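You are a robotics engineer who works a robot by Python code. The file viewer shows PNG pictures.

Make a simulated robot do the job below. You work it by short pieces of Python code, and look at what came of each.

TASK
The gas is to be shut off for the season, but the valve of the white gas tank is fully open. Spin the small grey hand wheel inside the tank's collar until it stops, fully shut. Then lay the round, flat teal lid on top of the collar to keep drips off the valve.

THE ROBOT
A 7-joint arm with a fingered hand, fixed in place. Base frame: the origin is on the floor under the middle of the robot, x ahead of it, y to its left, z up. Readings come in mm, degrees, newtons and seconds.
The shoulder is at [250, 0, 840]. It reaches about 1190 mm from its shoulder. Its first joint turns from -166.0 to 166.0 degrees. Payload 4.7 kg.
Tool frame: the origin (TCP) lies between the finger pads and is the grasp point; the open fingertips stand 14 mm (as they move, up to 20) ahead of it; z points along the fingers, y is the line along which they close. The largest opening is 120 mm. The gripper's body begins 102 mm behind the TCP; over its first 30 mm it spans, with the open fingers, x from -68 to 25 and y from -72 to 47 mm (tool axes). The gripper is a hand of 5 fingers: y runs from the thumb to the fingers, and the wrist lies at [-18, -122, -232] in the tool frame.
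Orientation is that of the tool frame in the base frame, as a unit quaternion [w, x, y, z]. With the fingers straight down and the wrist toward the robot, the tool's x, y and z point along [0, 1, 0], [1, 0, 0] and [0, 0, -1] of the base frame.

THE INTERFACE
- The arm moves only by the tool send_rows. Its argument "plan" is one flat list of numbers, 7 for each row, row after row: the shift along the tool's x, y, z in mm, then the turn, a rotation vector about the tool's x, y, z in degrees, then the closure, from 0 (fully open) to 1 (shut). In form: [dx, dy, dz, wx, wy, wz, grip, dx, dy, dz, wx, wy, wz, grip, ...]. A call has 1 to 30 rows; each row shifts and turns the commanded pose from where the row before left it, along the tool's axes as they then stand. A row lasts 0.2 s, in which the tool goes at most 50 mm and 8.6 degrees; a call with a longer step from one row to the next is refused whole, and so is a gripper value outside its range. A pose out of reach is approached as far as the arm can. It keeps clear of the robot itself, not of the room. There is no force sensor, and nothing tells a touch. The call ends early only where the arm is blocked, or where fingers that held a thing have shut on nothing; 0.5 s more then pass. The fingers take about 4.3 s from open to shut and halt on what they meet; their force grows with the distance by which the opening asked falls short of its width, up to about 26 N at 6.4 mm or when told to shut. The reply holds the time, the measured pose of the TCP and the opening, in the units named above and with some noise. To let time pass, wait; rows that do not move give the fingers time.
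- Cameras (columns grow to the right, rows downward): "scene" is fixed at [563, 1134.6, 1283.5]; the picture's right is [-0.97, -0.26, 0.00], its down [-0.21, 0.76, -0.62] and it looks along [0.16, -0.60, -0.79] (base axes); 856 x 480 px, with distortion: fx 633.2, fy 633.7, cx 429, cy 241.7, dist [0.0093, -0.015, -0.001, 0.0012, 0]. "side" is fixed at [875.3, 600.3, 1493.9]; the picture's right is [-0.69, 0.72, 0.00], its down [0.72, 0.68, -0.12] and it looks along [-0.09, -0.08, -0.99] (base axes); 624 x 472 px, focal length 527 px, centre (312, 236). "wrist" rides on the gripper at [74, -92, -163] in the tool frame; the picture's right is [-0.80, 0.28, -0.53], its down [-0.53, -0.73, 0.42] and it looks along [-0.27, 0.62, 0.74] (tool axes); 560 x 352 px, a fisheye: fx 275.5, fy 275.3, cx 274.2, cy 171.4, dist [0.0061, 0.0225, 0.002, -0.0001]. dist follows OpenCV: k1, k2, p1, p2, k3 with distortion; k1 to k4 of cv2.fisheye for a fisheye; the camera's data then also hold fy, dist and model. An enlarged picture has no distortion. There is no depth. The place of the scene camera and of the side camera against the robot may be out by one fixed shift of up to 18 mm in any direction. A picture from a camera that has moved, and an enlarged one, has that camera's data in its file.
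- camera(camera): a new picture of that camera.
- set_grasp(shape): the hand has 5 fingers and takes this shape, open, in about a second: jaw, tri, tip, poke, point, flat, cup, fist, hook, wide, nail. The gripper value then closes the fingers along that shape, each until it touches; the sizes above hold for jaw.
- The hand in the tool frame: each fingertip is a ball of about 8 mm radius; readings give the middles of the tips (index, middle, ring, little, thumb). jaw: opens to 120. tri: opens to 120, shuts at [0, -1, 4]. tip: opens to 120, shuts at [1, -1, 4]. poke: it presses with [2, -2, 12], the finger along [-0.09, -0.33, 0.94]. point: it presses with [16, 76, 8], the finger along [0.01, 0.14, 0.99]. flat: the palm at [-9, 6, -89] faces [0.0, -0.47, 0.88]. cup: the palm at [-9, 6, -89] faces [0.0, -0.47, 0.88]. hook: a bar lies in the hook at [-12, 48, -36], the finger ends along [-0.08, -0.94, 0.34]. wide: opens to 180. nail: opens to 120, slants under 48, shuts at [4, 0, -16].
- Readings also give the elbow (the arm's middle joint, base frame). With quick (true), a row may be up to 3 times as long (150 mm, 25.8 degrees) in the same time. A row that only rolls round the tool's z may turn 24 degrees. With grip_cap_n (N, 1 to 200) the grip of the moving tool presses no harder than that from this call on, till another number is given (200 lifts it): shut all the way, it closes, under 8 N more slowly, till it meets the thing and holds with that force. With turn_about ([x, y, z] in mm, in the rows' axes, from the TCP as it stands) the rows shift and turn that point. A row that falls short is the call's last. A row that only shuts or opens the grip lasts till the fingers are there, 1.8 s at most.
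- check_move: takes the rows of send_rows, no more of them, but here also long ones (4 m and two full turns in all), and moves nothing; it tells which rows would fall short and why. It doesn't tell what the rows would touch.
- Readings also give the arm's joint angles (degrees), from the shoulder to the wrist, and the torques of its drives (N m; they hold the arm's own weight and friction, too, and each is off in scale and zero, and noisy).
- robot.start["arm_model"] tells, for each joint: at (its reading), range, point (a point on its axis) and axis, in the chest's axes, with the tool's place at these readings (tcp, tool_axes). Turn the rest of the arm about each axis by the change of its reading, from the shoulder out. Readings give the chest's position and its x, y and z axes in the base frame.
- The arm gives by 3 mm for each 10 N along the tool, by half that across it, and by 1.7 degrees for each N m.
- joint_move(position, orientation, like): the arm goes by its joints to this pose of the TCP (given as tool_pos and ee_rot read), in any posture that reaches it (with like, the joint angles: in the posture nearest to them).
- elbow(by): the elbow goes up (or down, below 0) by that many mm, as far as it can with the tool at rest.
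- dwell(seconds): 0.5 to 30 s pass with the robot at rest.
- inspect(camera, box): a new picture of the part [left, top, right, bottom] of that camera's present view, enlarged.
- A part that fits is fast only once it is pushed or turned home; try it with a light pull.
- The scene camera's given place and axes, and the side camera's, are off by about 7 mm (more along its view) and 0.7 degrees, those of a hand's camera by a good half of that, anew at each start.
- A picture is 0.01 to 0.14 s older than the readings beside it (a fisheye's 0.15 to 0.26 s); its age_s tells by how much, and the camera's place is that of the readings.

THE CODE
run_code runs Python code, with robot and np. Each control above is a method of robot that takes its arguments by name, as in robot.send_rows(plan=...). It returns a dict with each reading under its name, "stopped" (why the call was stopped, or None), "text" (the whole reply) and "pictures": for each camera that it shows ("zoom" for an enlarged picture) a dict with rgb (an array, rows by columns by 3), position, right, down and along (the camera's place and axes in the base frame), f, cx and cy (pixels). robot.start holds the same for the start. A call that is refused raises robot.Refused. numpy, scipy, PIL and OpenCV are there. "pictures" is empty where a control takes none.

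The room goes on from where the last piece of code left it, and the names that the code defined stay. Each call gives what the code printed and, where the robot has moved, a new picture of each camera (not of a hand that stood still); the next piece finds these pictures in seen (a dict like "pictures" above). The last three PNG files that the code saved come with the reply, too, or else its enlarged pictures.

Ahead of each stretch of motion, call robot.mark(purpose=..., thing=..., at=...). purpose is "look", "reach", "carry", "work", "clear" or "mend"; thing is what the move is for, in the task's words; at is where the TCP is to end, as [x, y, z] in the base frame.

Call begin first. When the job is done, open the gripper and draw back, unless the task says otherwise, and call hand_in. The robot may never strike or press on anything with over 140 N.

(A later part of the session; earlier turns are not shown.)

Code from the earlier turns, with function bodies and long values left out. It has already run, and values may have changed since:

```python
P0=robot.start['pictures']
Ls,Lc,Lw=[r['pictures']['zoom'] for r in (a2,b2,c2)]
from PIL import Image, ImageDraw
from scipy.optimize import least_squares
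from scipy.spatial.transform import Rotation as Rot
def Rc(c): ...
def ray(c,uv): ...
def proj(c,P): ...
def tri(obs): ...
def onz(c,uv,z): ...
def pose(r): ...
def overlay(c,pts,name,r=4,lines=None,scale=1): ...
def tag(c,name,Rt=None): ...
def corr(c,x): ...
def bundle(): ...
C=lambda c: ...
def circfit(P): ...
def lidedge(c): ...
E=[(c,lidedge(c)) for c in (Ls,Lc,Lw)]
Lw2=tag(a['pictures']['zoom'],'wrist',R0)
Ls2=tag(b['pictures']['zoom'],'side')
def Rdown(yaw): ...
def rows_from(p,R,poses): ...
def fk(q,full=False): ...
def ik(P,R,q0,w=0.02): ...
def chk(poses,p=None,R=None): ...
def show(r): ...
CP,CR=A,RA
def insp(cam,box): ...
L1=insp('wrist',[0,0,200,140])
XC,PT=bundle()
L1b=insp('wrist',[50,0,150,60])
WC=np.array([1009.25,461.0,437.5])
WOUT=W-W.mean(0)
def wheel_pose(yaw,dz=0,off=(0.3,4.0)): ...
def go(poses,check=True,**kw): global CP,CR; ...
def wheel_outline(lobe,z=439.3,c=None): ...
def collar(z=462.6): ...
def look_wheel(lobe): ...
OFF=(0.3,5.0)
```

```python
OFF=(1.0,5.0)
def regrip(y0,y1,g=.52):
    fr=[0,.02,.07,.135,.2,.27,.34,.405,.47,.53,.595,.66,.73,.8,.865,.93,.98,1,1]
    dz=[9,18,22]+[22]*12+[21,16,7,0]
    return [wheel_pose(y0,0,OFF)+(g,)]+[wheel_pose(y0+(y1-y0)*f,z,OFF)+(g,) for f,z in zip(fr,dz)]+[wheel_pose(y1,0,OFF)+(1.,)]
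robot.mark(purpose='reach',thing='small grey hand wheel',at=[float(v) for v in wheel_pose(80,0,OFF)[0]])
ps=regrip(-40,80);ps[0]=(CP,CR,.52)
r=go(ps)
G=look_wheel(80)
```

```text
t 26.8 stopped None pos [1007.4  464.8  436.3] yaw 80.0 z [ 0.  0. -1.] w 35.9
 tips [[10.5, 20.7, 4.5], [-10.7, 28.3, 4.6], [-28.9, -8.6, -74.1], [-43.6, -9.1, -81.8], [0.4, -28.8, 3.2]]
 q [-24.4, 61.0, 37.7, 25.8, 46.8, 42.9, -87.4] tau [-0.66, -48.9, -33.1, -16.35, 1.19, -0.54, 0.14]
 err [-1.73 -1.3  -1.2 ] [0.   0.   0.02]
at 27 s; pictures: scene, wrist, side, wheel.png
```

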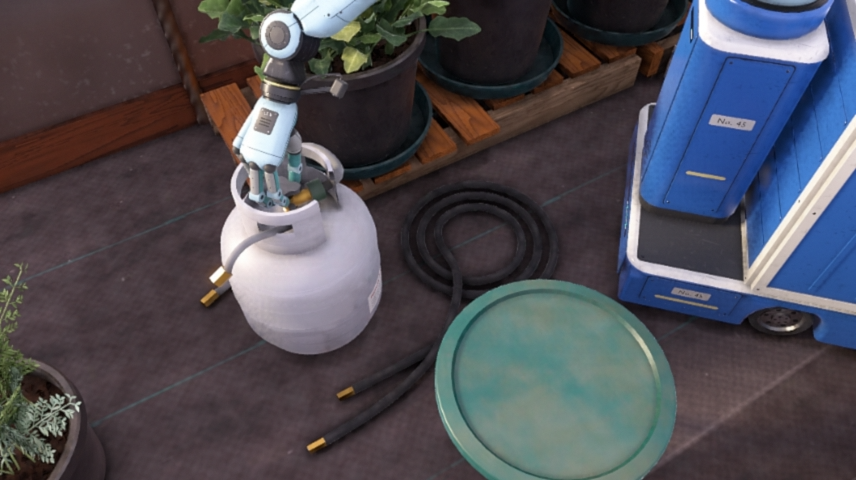

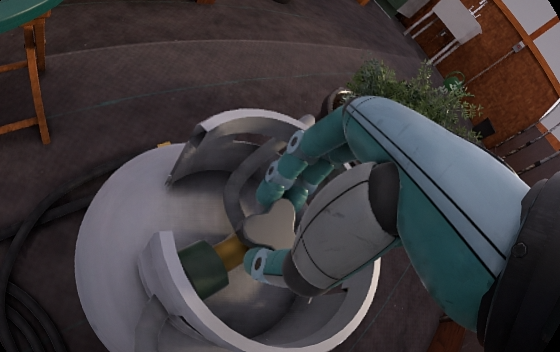

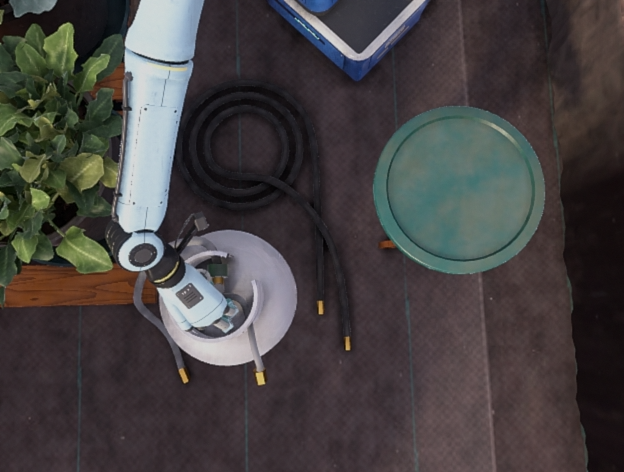

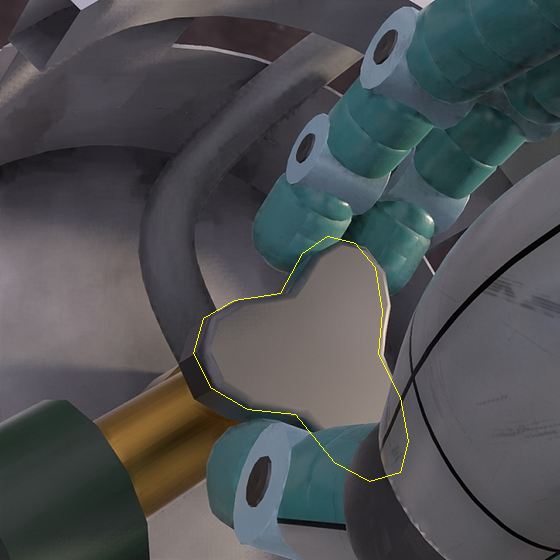

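```python
robot.mark(purpose='work',thing='small grey hand wheel',at=[float(v) for v in wheel_pose(-40,0,OFF)[0]])
r=go([wheel_pose(y,0,OFF)+(1.,) for y in (76,69,61,53,45,38,31,25,20)])
G=look_wheel(20)
```

```text
t 30.1 stopped None pos [1011.   466.4  437.1] yaw 20.4 z [-0.01  0.01 -1.  ] w 35.5
 tips [[10.4, 21.2, 4.5], [-10.7, 28.3, 4.6], [-30.6, -5.0, -78.0], [-43.8, -7.2, -84.1], [0.4, -28.8, 3.2]]
 q [-31.7, 49.2, 46.9, 36.5, -30.9, 12.9, 39.5] tau [2.03, -46.99, -33.29, -16.39, -0.35, -0.89, -0.01]
 err [-2.61  2.75 -0.4 ] [0.36 0.31 0.36]
at 30 s; pictures: scene, wrist, side, wheel.png
```

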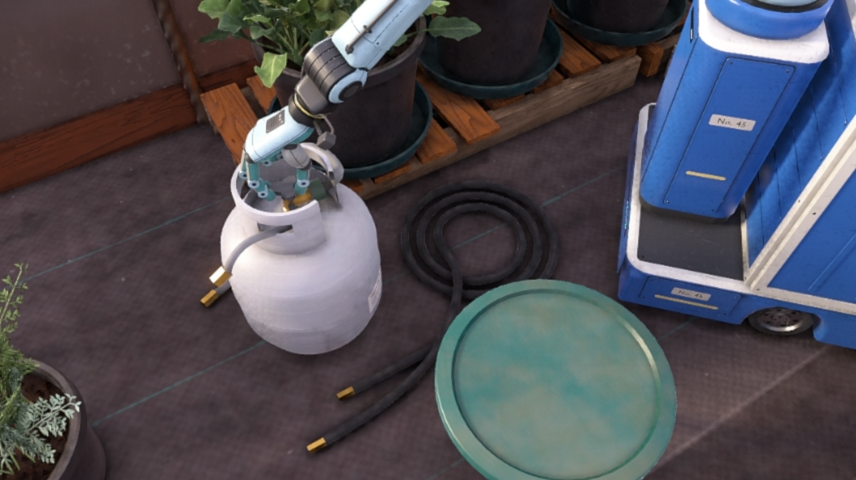

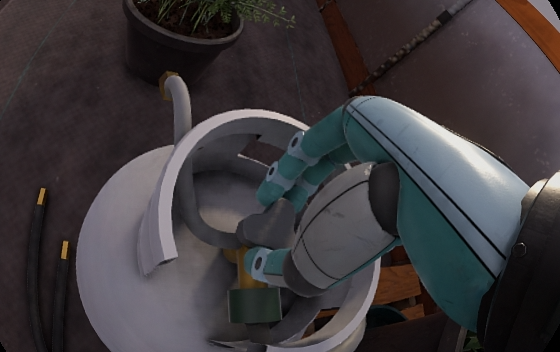

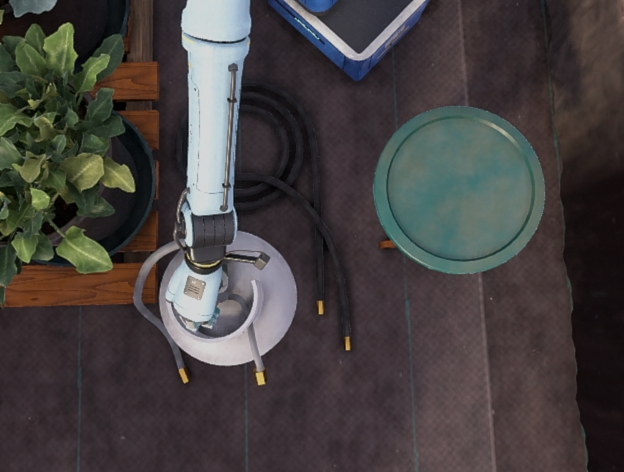

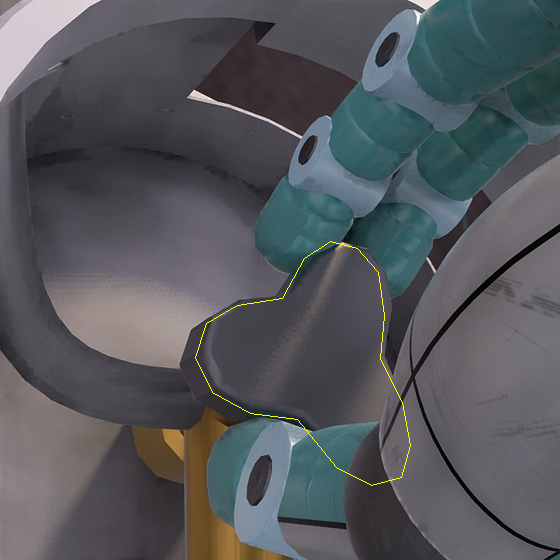

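```python
r=go([wheel_pose(y,0,OFF)+(1.,) for y in (15,8,0,-8,-16,-24,-31,-37,-40)])
G=look_wheel(-40)
```

```text
t 32.5 stopped None pos [1013.4  461.3  436.6] yaw -39.8 z [ 0.01  0.   -1.  ] w 35.8
 tips [[11.1, 22.4, 3.8], [-10.7, 28.3, 4.6], [-30.6, -5.0, -78.0], [-43.8, -7.2, -84.1], [0.4, -28.8, 3.2]]
 q [-38.6, 63.7, 39.1, 17.6, -43.4, 59.1, 101.5] tau [2.08, -47.57, -30.81, -15.23, -1.43, 1.78, 0.01]
 err [-0.32  2.75 -0.9 ] [ 0.25 -0.26  0.16]
at 33 s; pictures: scene, wrist, side, wheel.png
```

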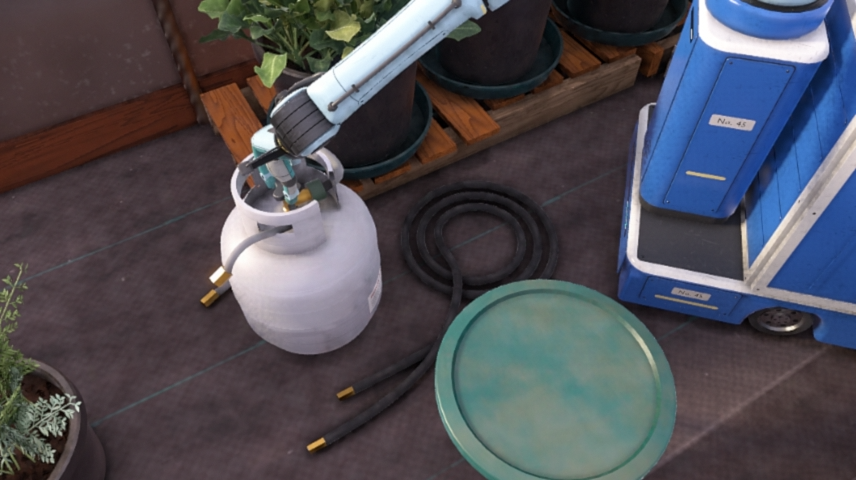

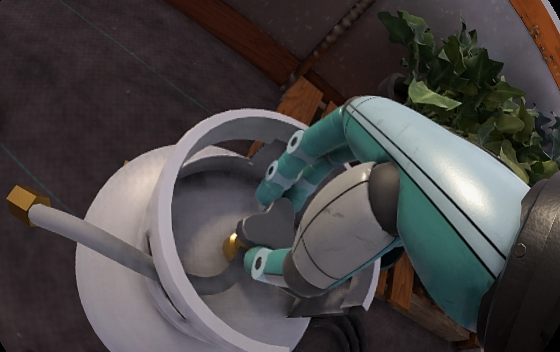

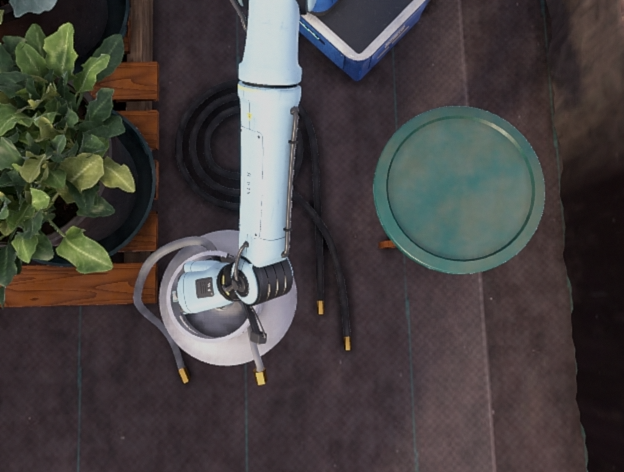

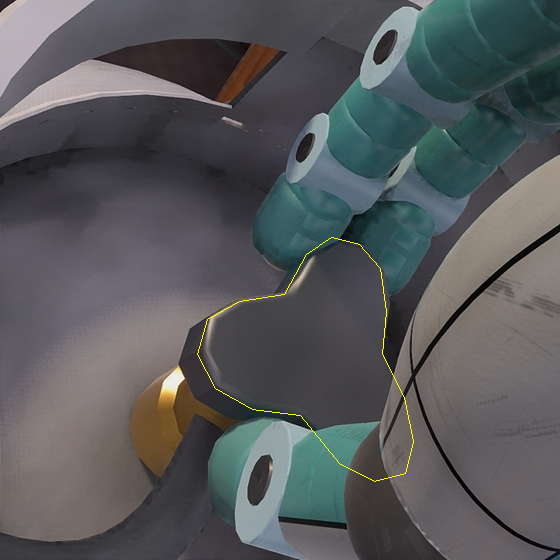

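```python
CP=CP+0.7*(pose(r)[0]-CP)
OFF=(0.6,5.0)
robot.mark(purpose='reach',thing='small grey hand wheel',at=[float(v) for v in wheel_pose(80,0,OFF)[0]])
ps=regrip(-40,80);ps[0]=(CP,CR,.52)
r=go(ps)
G=look_wheel(80)
```

```text
t 40.7 stopped None pos [1009.   464.6  438.3] yaw 80.2 z [ 0.  0. -1.] w 34.9
 tips [[10.3, 22.8, 4.2], [-11.0, 28.7, 4.1], [-29.1, -8.0, -74.1], [-42.9, -9.5, -79.9], [0.4, -28.8, 3.2]]
 q [-24.2, 60.4, 41.6, 20.8, 45.9, 44.3, -86.1] tau [-0.13, -48.95, -32.86, -17.33, 1.13, -0.67, 0.14]
 err [-0.53 -1.43  0.8 ] [ 0.23 -0.02  0.24]
at 41 s; pictures: scene, wrist, side, wheel.png
```

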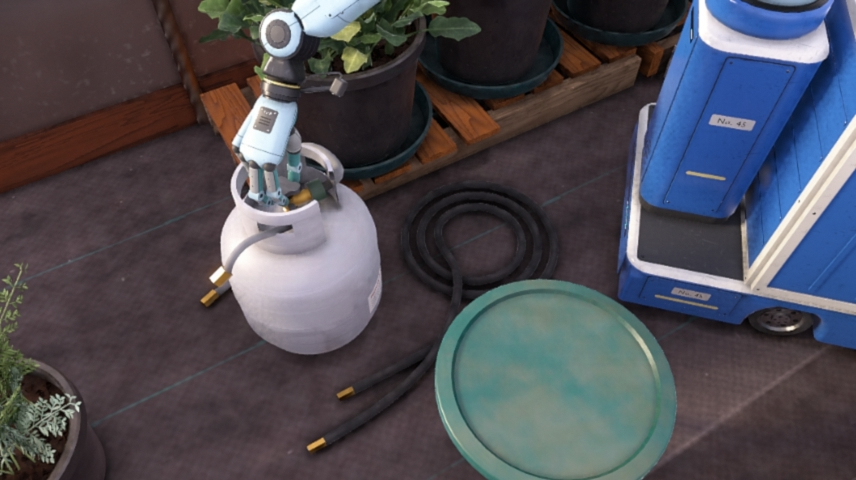

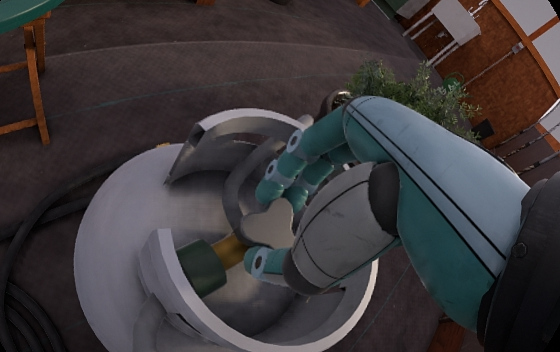

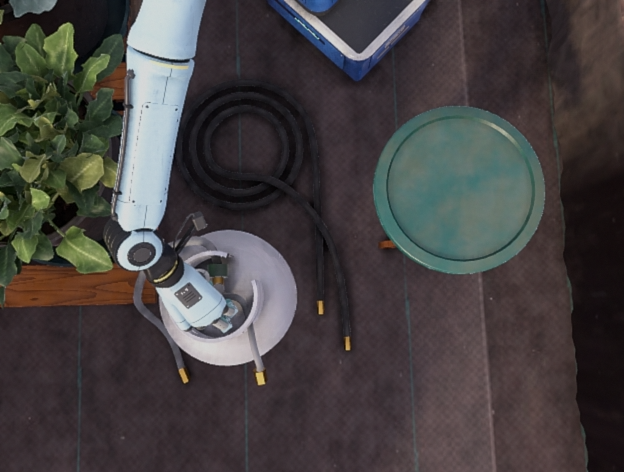

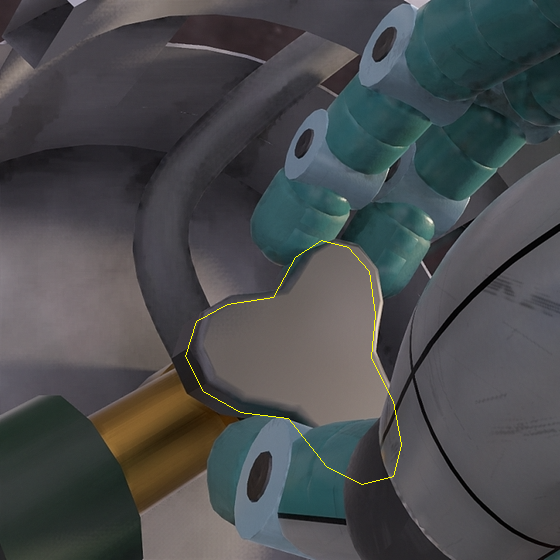

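```python
robot.mark(purpose='work',thing='small grey hand wheel',at=[float(v) for v in wheel_pose(-40,0,OFF)[0]])
r=go([wheel_pose(y,0,OFF)+(1.,) for y in (76,69,61,53,45,38,31,25,20)])
G=look_wheel(20)
```

```text
t 43.6 stopped None pos [1012.4  462.3  438. ] yaw 20.2 z [-0.  0. -1.] w 34.1
 tips [[10.3, 22.8, 4.2], [-10.2, 27.2, 5.3], [-30.0, -4.7, -77.3], [-44.0, -6.2, -83.8], [-0.7, -29.6, 3.7]]
 q [-31.6, 49.9, 43.8, 40.0, -34.0, 12.0, 42.8] tau [4.29, -47.43, -34.62, -16.53, -0.6, -0.84, -0.1]
 err [-1.34 -0.97  0.5 ] [0.13 0.19 0.2 ]
at 44 s; pictures: scene, wrist, side, wheel.png
```

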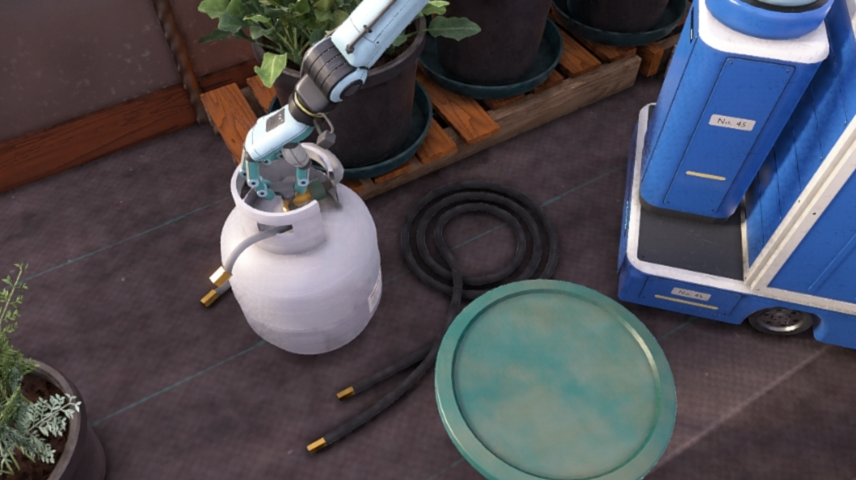

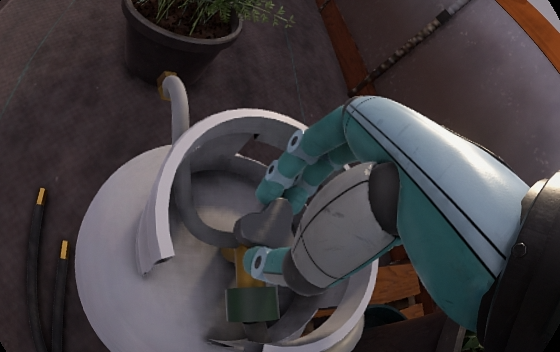

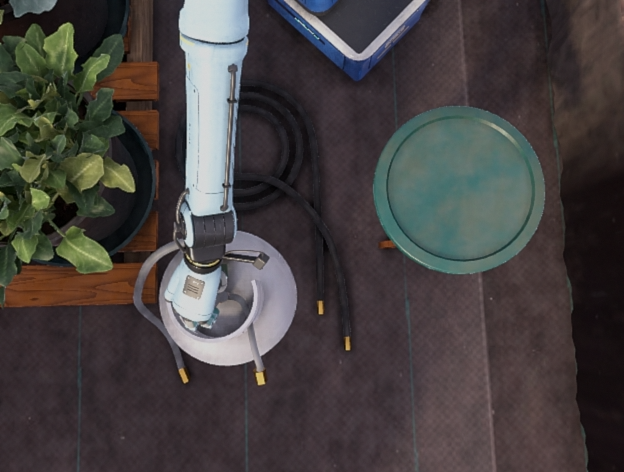

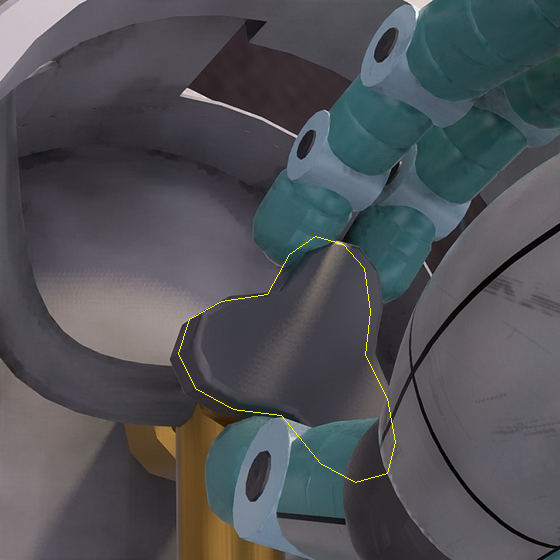

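```python
r=go([wheel_pose(y,0,OFF)+(1.,) for y in (15,8,0,-8,-16,-24,-31,-37,-40)])
G=look_wheel(-40)
```

```text
t 45.9 stopped None pos [1013.   459.5  438.3] yaw -39.7 z [ 0.01  0.   -1.  ] w 34.2
 tips [[10.5, 22.1, 3.9], [-10.2, 27.2, 5.3], [-29.8, -5.4, -77.4], [-44.0, -6.2, -83.8], [0.6, -29.0, 3.7]]
 q [-38.5, 63.2, 40.1, 17.1, -43.4, 59.0, 101.2] tau [4.37, -47.68, -30.25, -15.05, -1.94, 1.97, 0.04]
 err [-0.47  1.25  0.8 ] [ 0.25 -0.26  0.31]
at 46 s; pictures: scene, wrist, side, wheel.png
```

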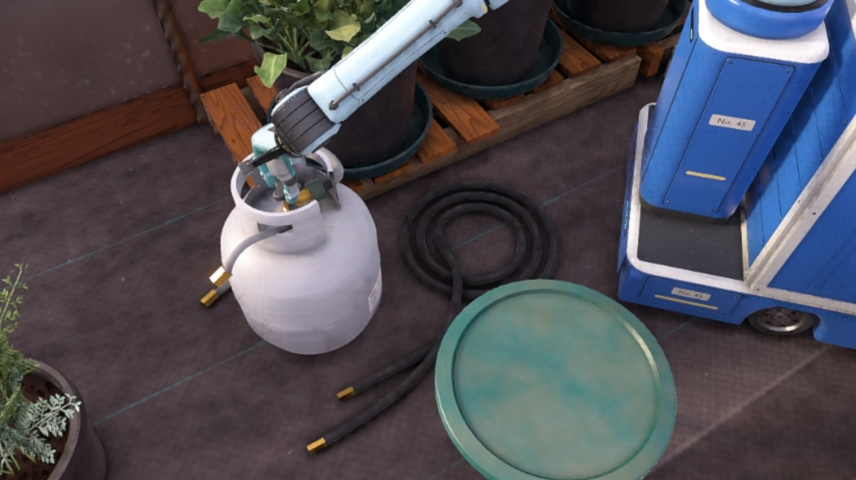

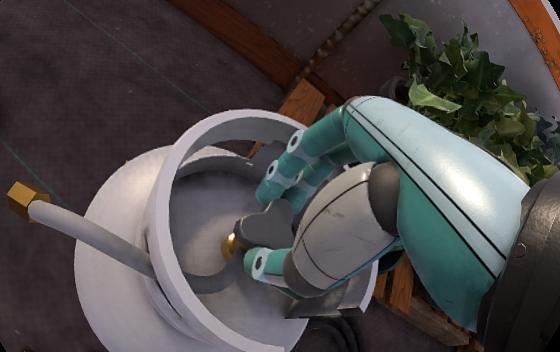

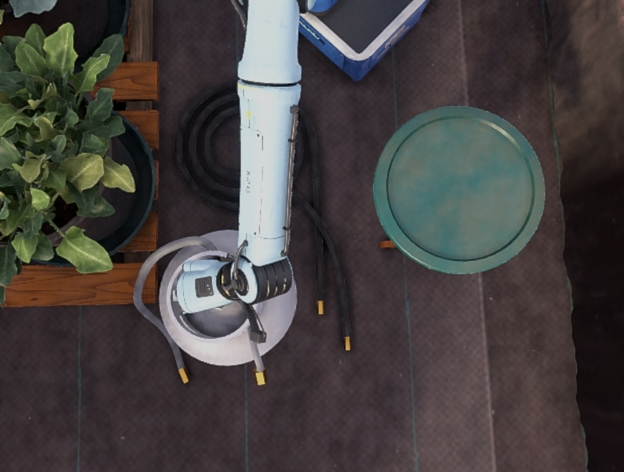

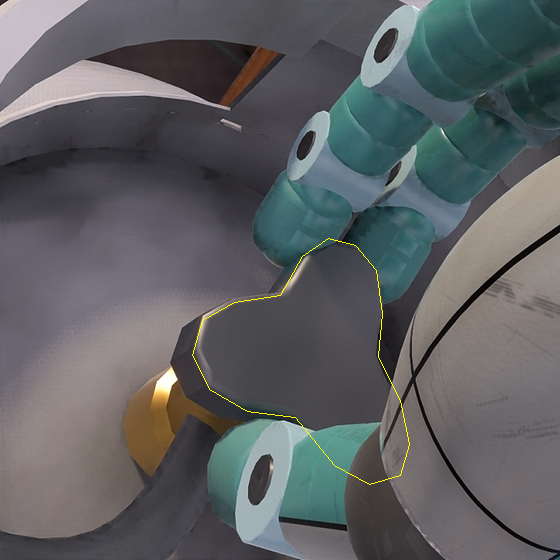

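```python
CP=CP-np.array([-0.5,2.3,-0.6])
robot.mark(purpose='reach',thing='small grey hand wheel',at=[float(v) for v in wheel_pose(80,0,OFF)[0]])
ps=regrip(-40,80);ps[0]=(CP,CR,.52)
r=go(ps)
G=look_wheel(80);Image.open('wheel.png').save('wheel0.png')
assert 32<r['gripper_width']<38 and not r['stopped']
robot.mark(purpose='work',thing='small grey hand wheel',at=[float(v) for v in wheel_pose(-40,0,OFF)[0]])
r=go([wheel_pose(y,0,OFF)+(1.,) for y in (76,69,61,53,45,38,31,25,20)])
G=look_wheel(20)
```

```text
t 54.4 stopped None pos [1007.7  468.   438.6] yaw 80.2 z [ 0.   -0.01 -1.  ] w 33.8
 tips [[9.4, 18.5, 3.2], [-11.6, 25.3, 4.2], [-28.7, -7.4, -74.0], [-43.5, -7.9, -82.4], [0.4, -31.0, 3.0]]
 q [-24.6, 61.5, 35.1, 28.6, 47.1, 42.3, -88.1] tau [-0.48, -48.41, -32.63, -16.5, 1.13, -0.72, 0.13]
 err [-1.83  1.97  1.1 ] [-0.35 -0.08  0.24]
t 57.7 stopped None pos [1012.5  466.   437.8] yaw 20.2 z [ 0.  0. -1.] w 33.1
 tips [[11.2, 18.3, 4.2], [-11.4, 26.9, 5.1], [-29.4, -4.7, -78.0], [-44.5, -6.3, -84.0], [-0.4, -30.5, 3.1]]
 q [-31.9, 48.0, 52.1, 30.5, -28.6, 14.6, 37.2] tau [1.9, -43.27, -30.33, -14.53, -0.31, -0.46, 0.0]
 err [-1.24  2.73  0.3 ] [ 0.03 -0.16  0.2 ]
at 58 s; pictures: scene, wrist, side, wheel0.png, wheel.png
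```

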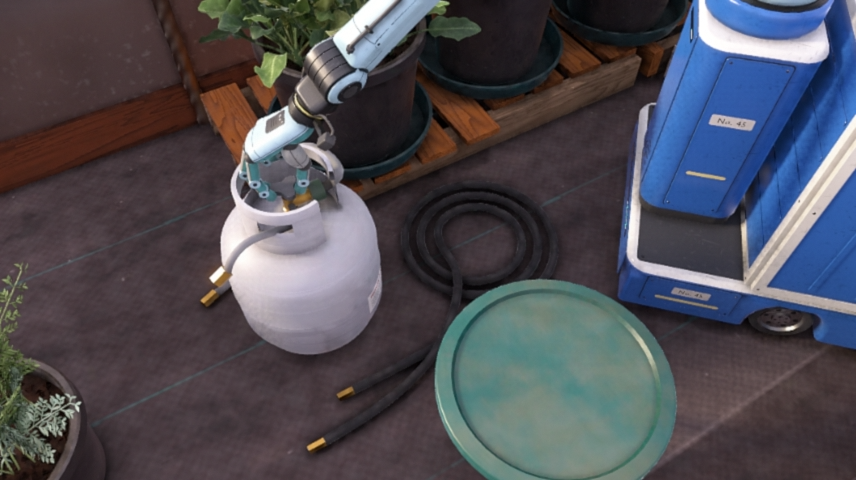

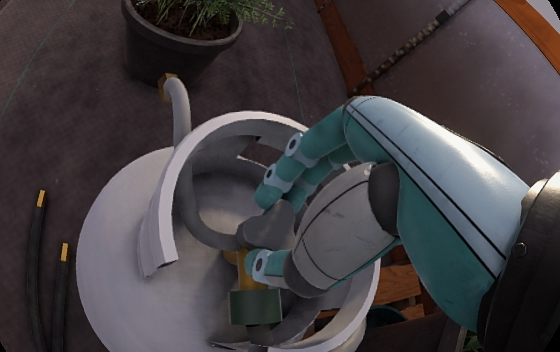

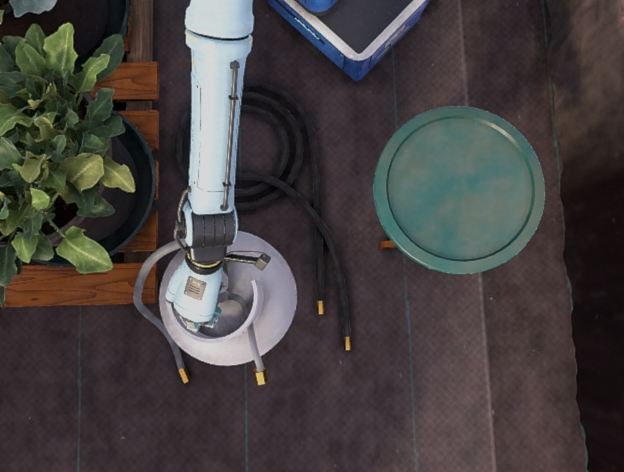

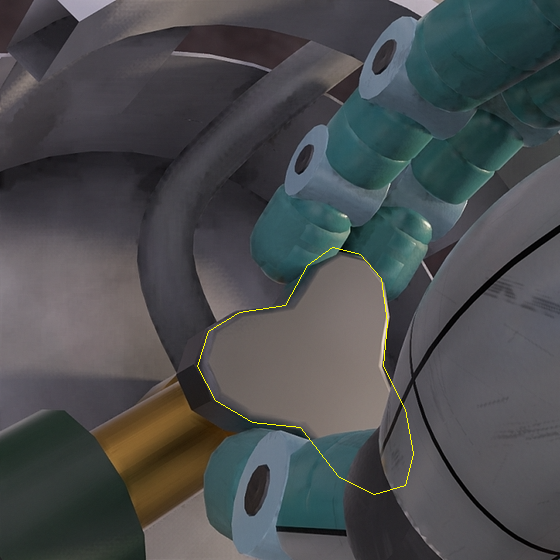

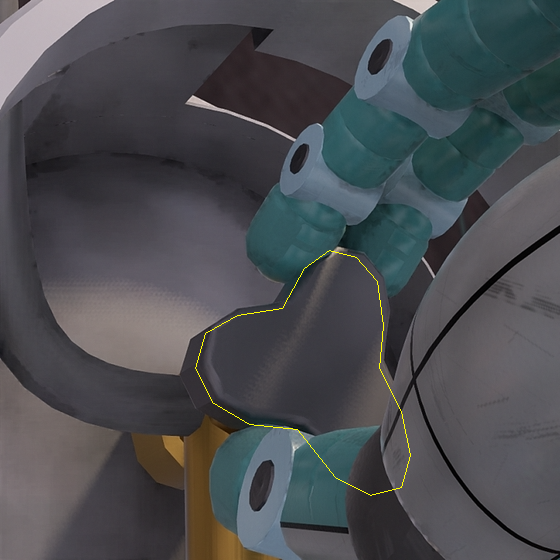

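```python
r=go([wheel_pose(y,0,OFF)+(1.,) for y in (15,8,0,-8,-16,-24,-31,-37,-40)])
G=look_wheel(-40)
```

```text
t 60.0 stopped None pos [1019.7  467.6  438.9] yaw -36.7 z [ 0.01  0.   -1.  ] w 29.5
 tips [[14.7, 16.1, 2.5], [-10.1, 32.2, 6.1], [-29.4, -4.7, -78.0], [-44.5, -6.3, -84.0], [-17.7, -20.8, -1.6]]
 q [-38.7, 63.5, 40.0, 16.5, -44.2, 57.5, 99.4] tau [10.14, -42.5, -20.84, -6.48, -0.47, 8.72, 0.06]
 err [6.23 9.35 1.4 ] [ 0.13 -0.82  3.33]
at 60 s; pictures: scene, wrist, side, wheel.png
```

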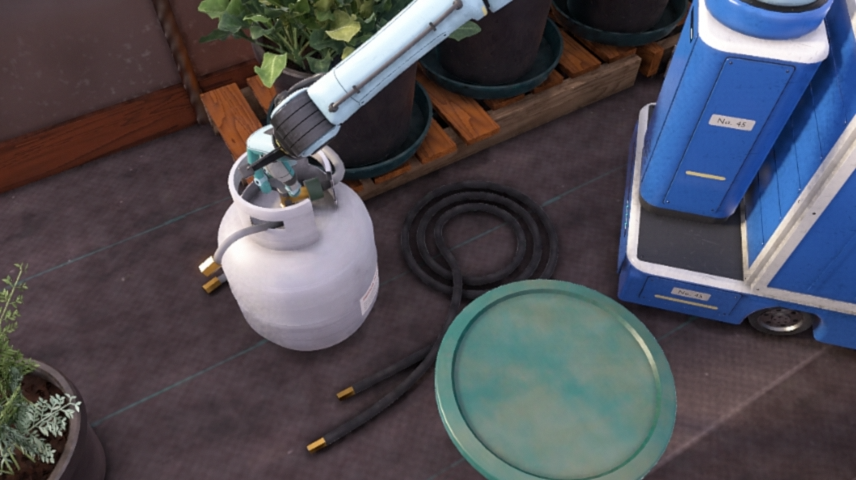

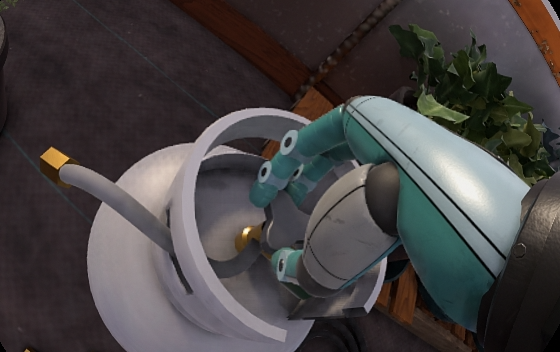

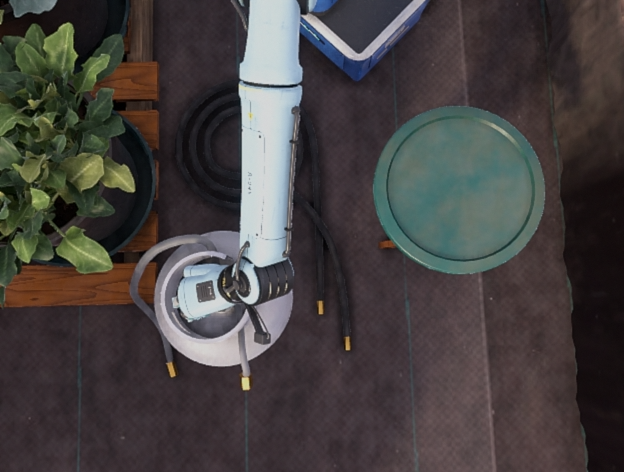

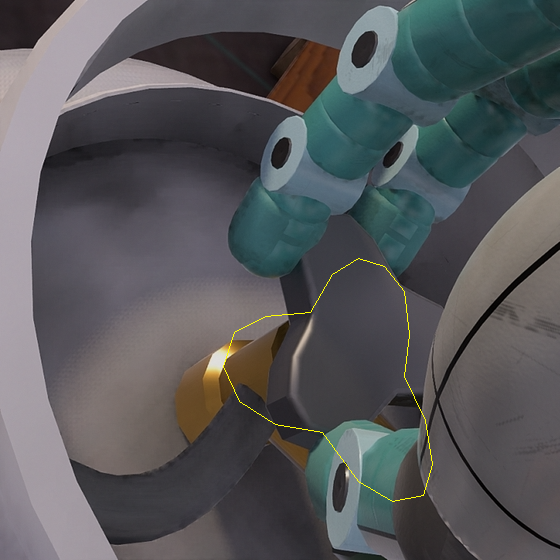

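```python
K1=insp('wrist',[170,110,370,310]);K2=insp('scene',[190,120,400,360]);K3=insp('side',[130,220,310,400])
wh=np.array([1017.,458.])
overlay(C(K1),None,'o1.png',lines=[wheel_outline(8,c=wh)]);Image.fromarray(K2['rgb']).save('o2.png');Image.fromarray(K3['rgb']).save('o3.png')
def wrench(q,dt):
    P,R,pts,axs=fk(np.array(q),True);J=np.c_[np.cross(axs,(P-pts)/1000),axs]
    w=1/np.array([1,1.5,1,.7,.2,.2,.1]);return np.linalg.lstsq(J*w[:,None],np.array(dt)*w,rcond=None)[0]
print(wrench(r['joint angles'],np.array(r['joint torques'])-[0,-46.5,-30,-14.5,-.8,1.2,.03]))
```

```text
[-20.63 -24.97   8.16   1.02  -0.96  -0.59]
at 60 s; pictures: o1.png, o2.png, o3.png
```

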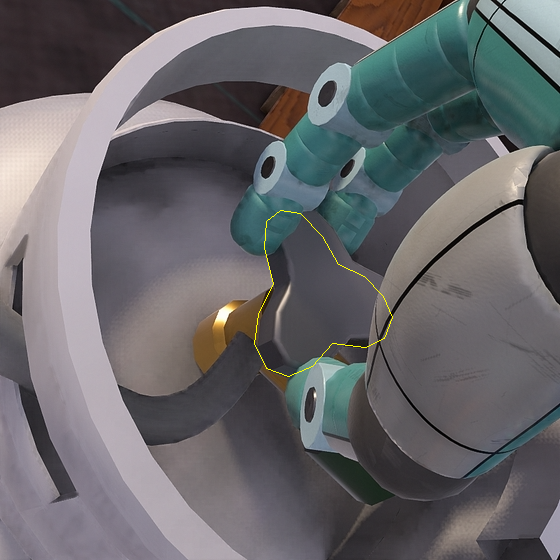

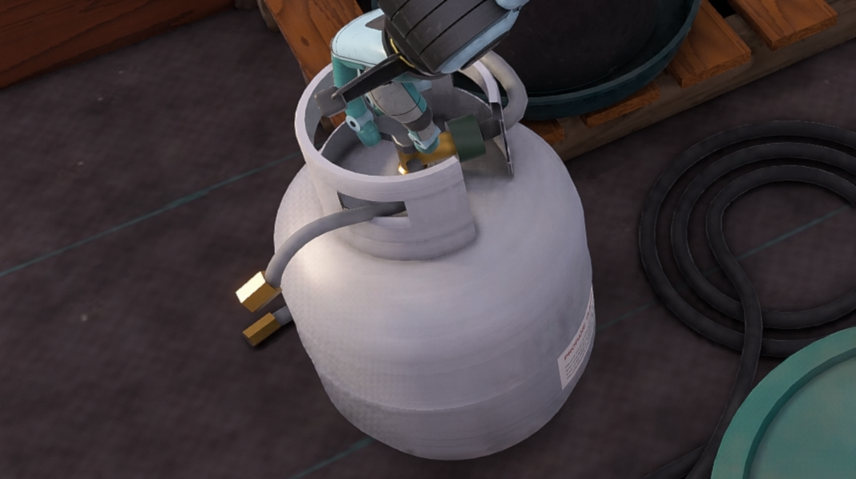

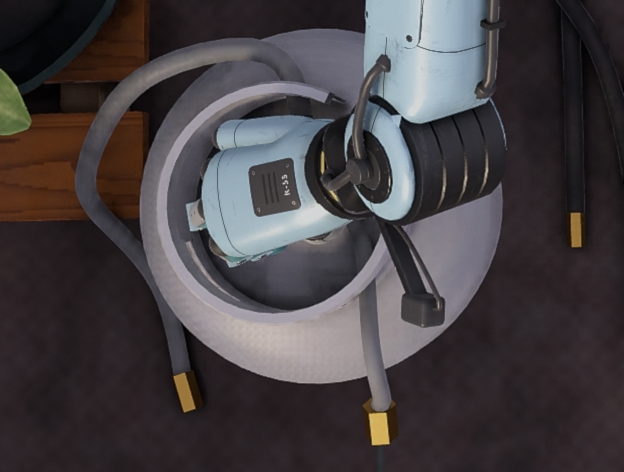

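```python
T=np.array([1019,461.5,437.5]);S=CP.copy()
robot.mark(purpose='clear',thing='small grey hand wheel',at=[1019,461.5,520.])
ps=[(S+(T-S)*f,Rdown(-40+16*f),1.) for f in (.35,.7,1)]+[(T,Rdown(-24),.42)]+[(T+[0,0,z],Rdown(-24),.42) for z in (8,25,50,72,83)]
r=go(ps);r2=r
K1=insp('wrist',[140,130,330,320]);K2=insp('scene',[215,130,365,260]);K3=insp('side',[130,220,310,400])
```

```text
t 63.5 stopped None pos [1017.8  463.2  521.2] yaw -24.2 z [ 0. -0. -1.] w 68.9
 tips [[9.4, 43.7, 4.2], [-10.7, 42.6, 5.0], [-30.9, -9.1, -65.3], [-43.1, -9.7, -73.6], [0.0, -44.3, 3.0]]
 q [-37.5, 48.8, 46.7, 24.7, -44.4, 49.6, 88.4] tau [-0.25, -45.56, -32.38, -15.17, -0.97, -0.11, 0.08]
 err [-1.2  1.7  0.7] [-0.19 -0.12 -0.24]
at 64 s; pictures: scene, wrist, side, 103_zoom.png, 104_zoom.png, 105_zoom.png
```

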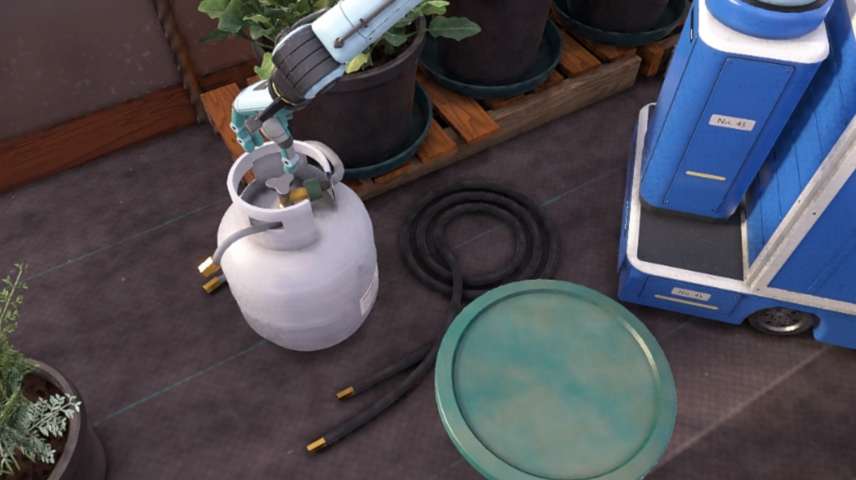

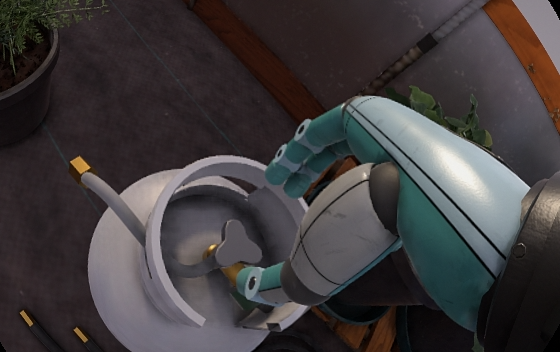

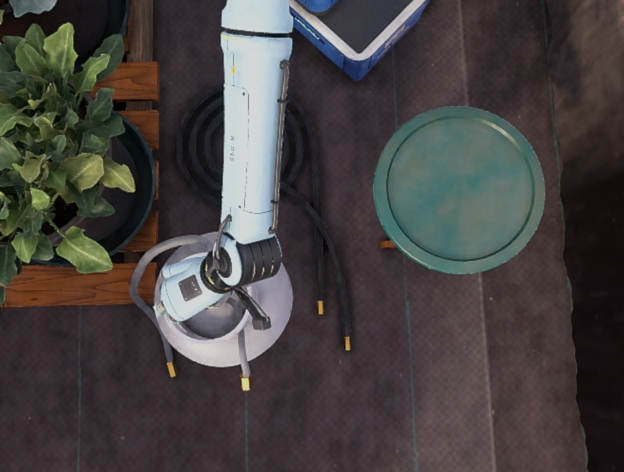

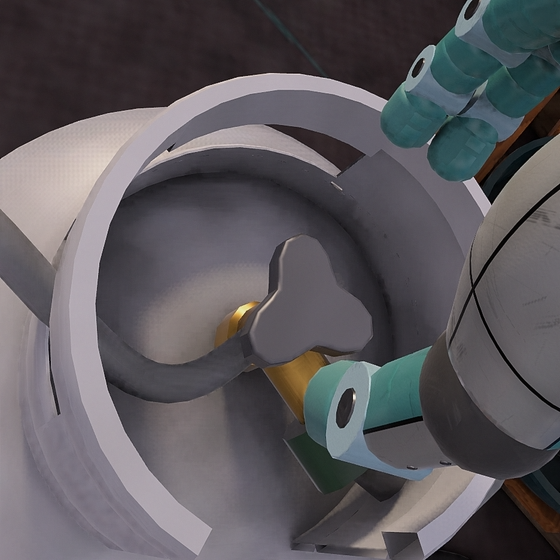

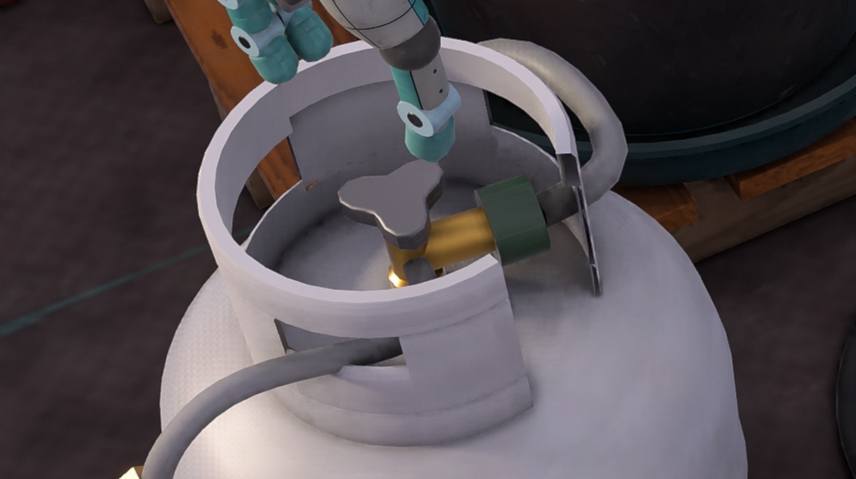

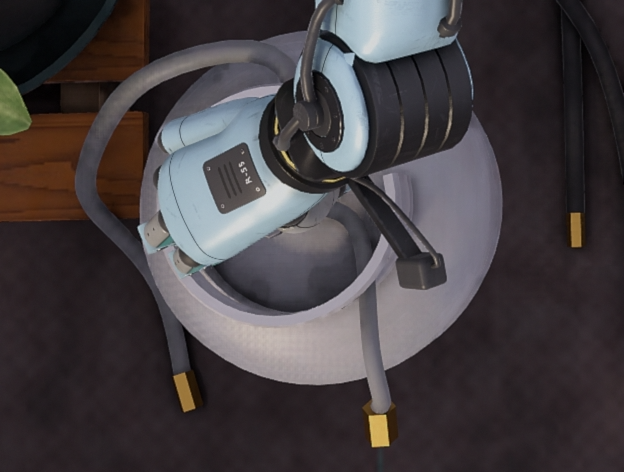

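```python
Nw=onz(C(K1),[(275,290),(336,282),(312,345)],439.3);cw=Nw.mean(0);print(cw,(np.degrees(np.arctan2(*(Nw-cw)[:,1::-1].T))-60)%120)
Nc=onz(C(K2),[(389,175),(426,197),(378,210)],439.3);cc=Nc.mean(0);print(cc,(np.degrees(np.arctan2(*(Nc-cc)[:,1::-1].T))-60)%120)
Ee=onz(C(K2),[(490,254),(557,155)],462.6);print(Ee,np.degrees(np.arctan2(*(Ee[0]-Ee[1])[1::-1])),np.degrees(np.arctan2(*(PT['endAin']-PT['endBin'])[1::-1])))
print(circfit(onz(C(K1),[(75,310),(275,73),(140,140),(195,554),(110,455),(370,92)],462.6)))
h4=onz(C(K3),[(379,425)],380.2)[0];print(np.degrees(np.arctan2(*(h4-cw)[1::-1])),np.degrees(np.arctan2(*(PT['h4']-WC)[1::-1])))
Kb=insp('wrist',[200,205,275,280])
overlay(C(Kb),None,'o1.png',lines=[wheel_outline(8,c=cw[:2])])
for z in range(355,380,5):
    print(z,[ (lambda s:(s[0].round(1),float(round(s[1],1)),float(round(s[2],1))))(circfit(onz(C(c),e,z))) for c,e in E[:2]])
def circ(c,r,z):
    a=np.linspace(0,2*np.pi,120);return np.c_[c[0]+r*np.cos(a),c[1]+r*np.sin(a),0*a+z]
LC=np.array([488,672.])
overlay(C(L1),None,'o2.png',lines=[circ(LC,184,372),circ(LC,184,356),circ(LC,160,372)],scale=2)
overlay(C(L1b),None,'o3.png',lines=[circ(LC,184,372),circ(LC,184,356),circ(LC,160,372)],scale=1.5)
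```

```text
[1018.83  452.28  439.3 ] [10.08  8.53  5.49]
[1018.55  453.4   439.3 ] [10.46  6.37  7.41]
[[949.23 496.78 462.6 ]
 [941.4  429.39 462.6 ]] 83.3678887775223 90.57396930559098
(array([1018.54,  449.1 ]), np.float64(89.34786737954612), np.float64(0.4232409077123405))
65.30531079464008 71.50286637308702
355 [(array([483.7, 671.7]), 187.9, 0.7), (array([486.3, 666.3]), 188.5, 1.0)]
360 [(array([485.4, 671.4]), 187.1, 0.7), (array([486.7, 668.8]), 187.5, 1.0)]
365 [(array([487.1, 671.1]), 186.2, 0.7), (array([487.1, 671.4]), 186.5, 0.9)]
370 [(array([488.9, 670.8]), 185.4, 0.7), (array([487.5, 673.9]), 185.5, 0.9)]
375 [(array([490.6, 670.5]), 184.6, 0.7), (array([487.9, 676.4]), 184.5, 0.9)]
at 64 s; pictures: o1.png, o2.png, o3.png
```

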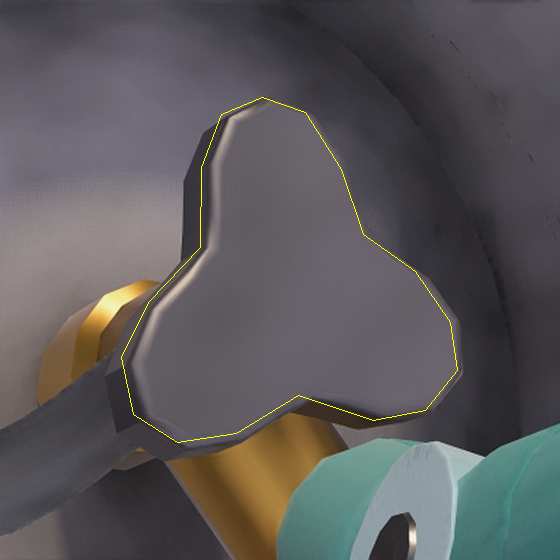

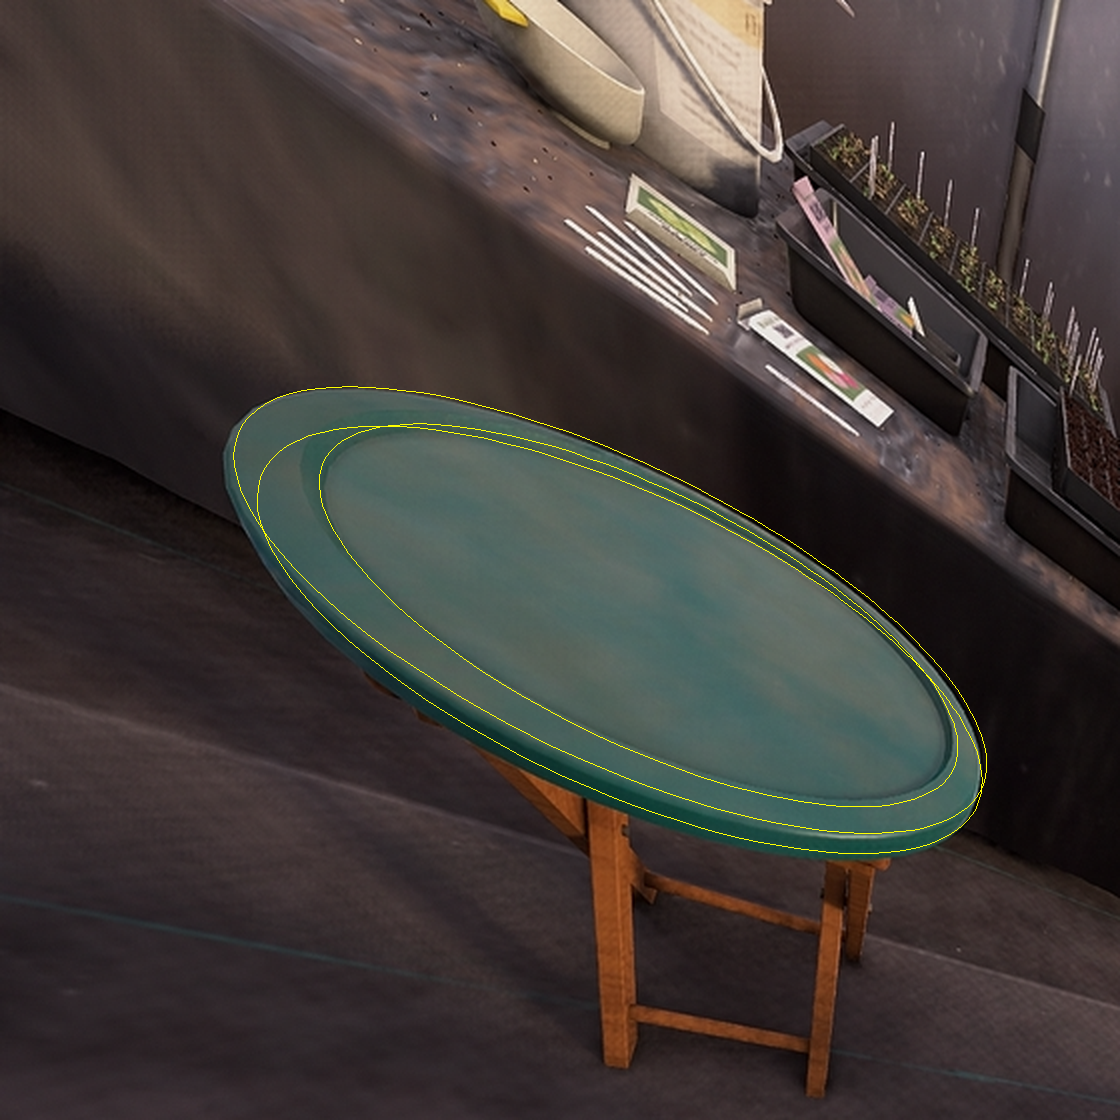

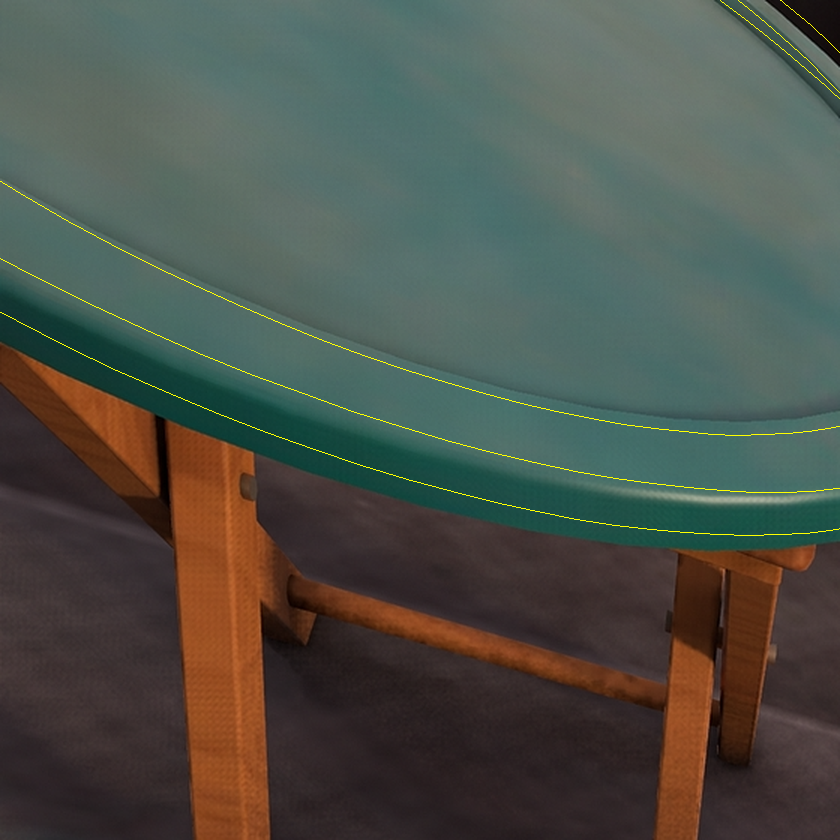

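```python
print('feet',onz(C(L1),[(309,530),(408,546),(427,479),(324,449)],0))
print('feet wrist0',onz(C(Lw2),[(122,328),(459,222)],0),'side',onz(C(Ls2),[(121,240)],0))
for z in (330,340,350): print('top corner',z,onz(C(L1b),[(541,372)],z))
# silhouette fit of lid: centre, radius, top, bottom
E2=[(c,lidedge(c)) for c in (Ls,Lc)]
obsT=[(L1,[(130,202),(175,194),(250,206),(350,244),(430,297),(480,352)]),(Lw,[(160,81),(60,95),(300,92),(400,132)])]
obsB=[(L1b,[(0,230),(112,281),(250,324),(400,361),(500,367),(558,363)]),(Lw2,[(0,304),(110,313),(250,297),(390,251),(500,170)])]
obsI=[(Ls,[(138,236),(313,61),(489,236),(313,404)]),(Lc,[(192,245),(380,62),(648,290)]),(L1b,[(0,116),(250,228),(480,280)]),(Lw2,[(100,250),(250,234),(400,186)])]
def f(x):
    r=[]
    for obs,R_,z in ((obsT,x[2]-1,x[3]-1),(obsB,x[2],x[4]),(obsI,x[5],x[3])):
        for c,uv in obs:
            d=ray(C(c),uv);r+=list((np.linalg.norm(onz(C(c),uv,z)[:,:2]-x[:2],axis=1)-R_)*abs(d[:,2]))
    for c,e in E2:
        a=np.linalg.norm(onz(C(c),e[::8],x[3]-2)[:,:2]-x[:2],axis=1);b=np.linalg.norm(onz(C(c),e[::8],x[4])[:,:2]-x[:2],axis=1)
        r+=list(.5*(np.minimum(a,b)-x[2]))
    return np.array(r)
s=least_squares(f,[488,672,186,372,352,160]);print(s.x,s.fun.std())
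print('bench',onz(C(L1),[(0,205),(115,260)],0),onz(C(P0['side']),[(545,0),(560,230),(578,470)],0))
M1=insp('wrist',[0,250,120,352])
Image.fromarray(np.clip((Lw2['rgb']/255.)**.6*255,0,255).astype(np.uint8)).save('o1.png')
```

```text
feet [[515.3  520.19   0.  ]
 [635.13 639.44   0.  ]
 [490.07 814.1    0.  ]
 [339.21 669.58   0.  ]]
feet wrist0 [[314.52 689.24   0.  ]
 [517.06 515.72   0.  ]] side [[641.86 637.88   0.  ]]
top corner 330 [[657.4  671.21 330.  ]]
top corner 340 [[666.43 661.67 340.  ]]
top corner 350 [[675.45 652.13 350.  ]]
[486.71 671.32 184.06 373.21 348.02 158.8 ] 0.957670701917702
bench [[-304.19  572.91    0.  ]
 [-198.99  651.47    0.  ]] [[-244.75  497.33    0.  ]
 [ 253.82  981.93    0.  ]
 [ 718.97 1442.9     0.  ]]
at 64 s; pictures: o1.png
```

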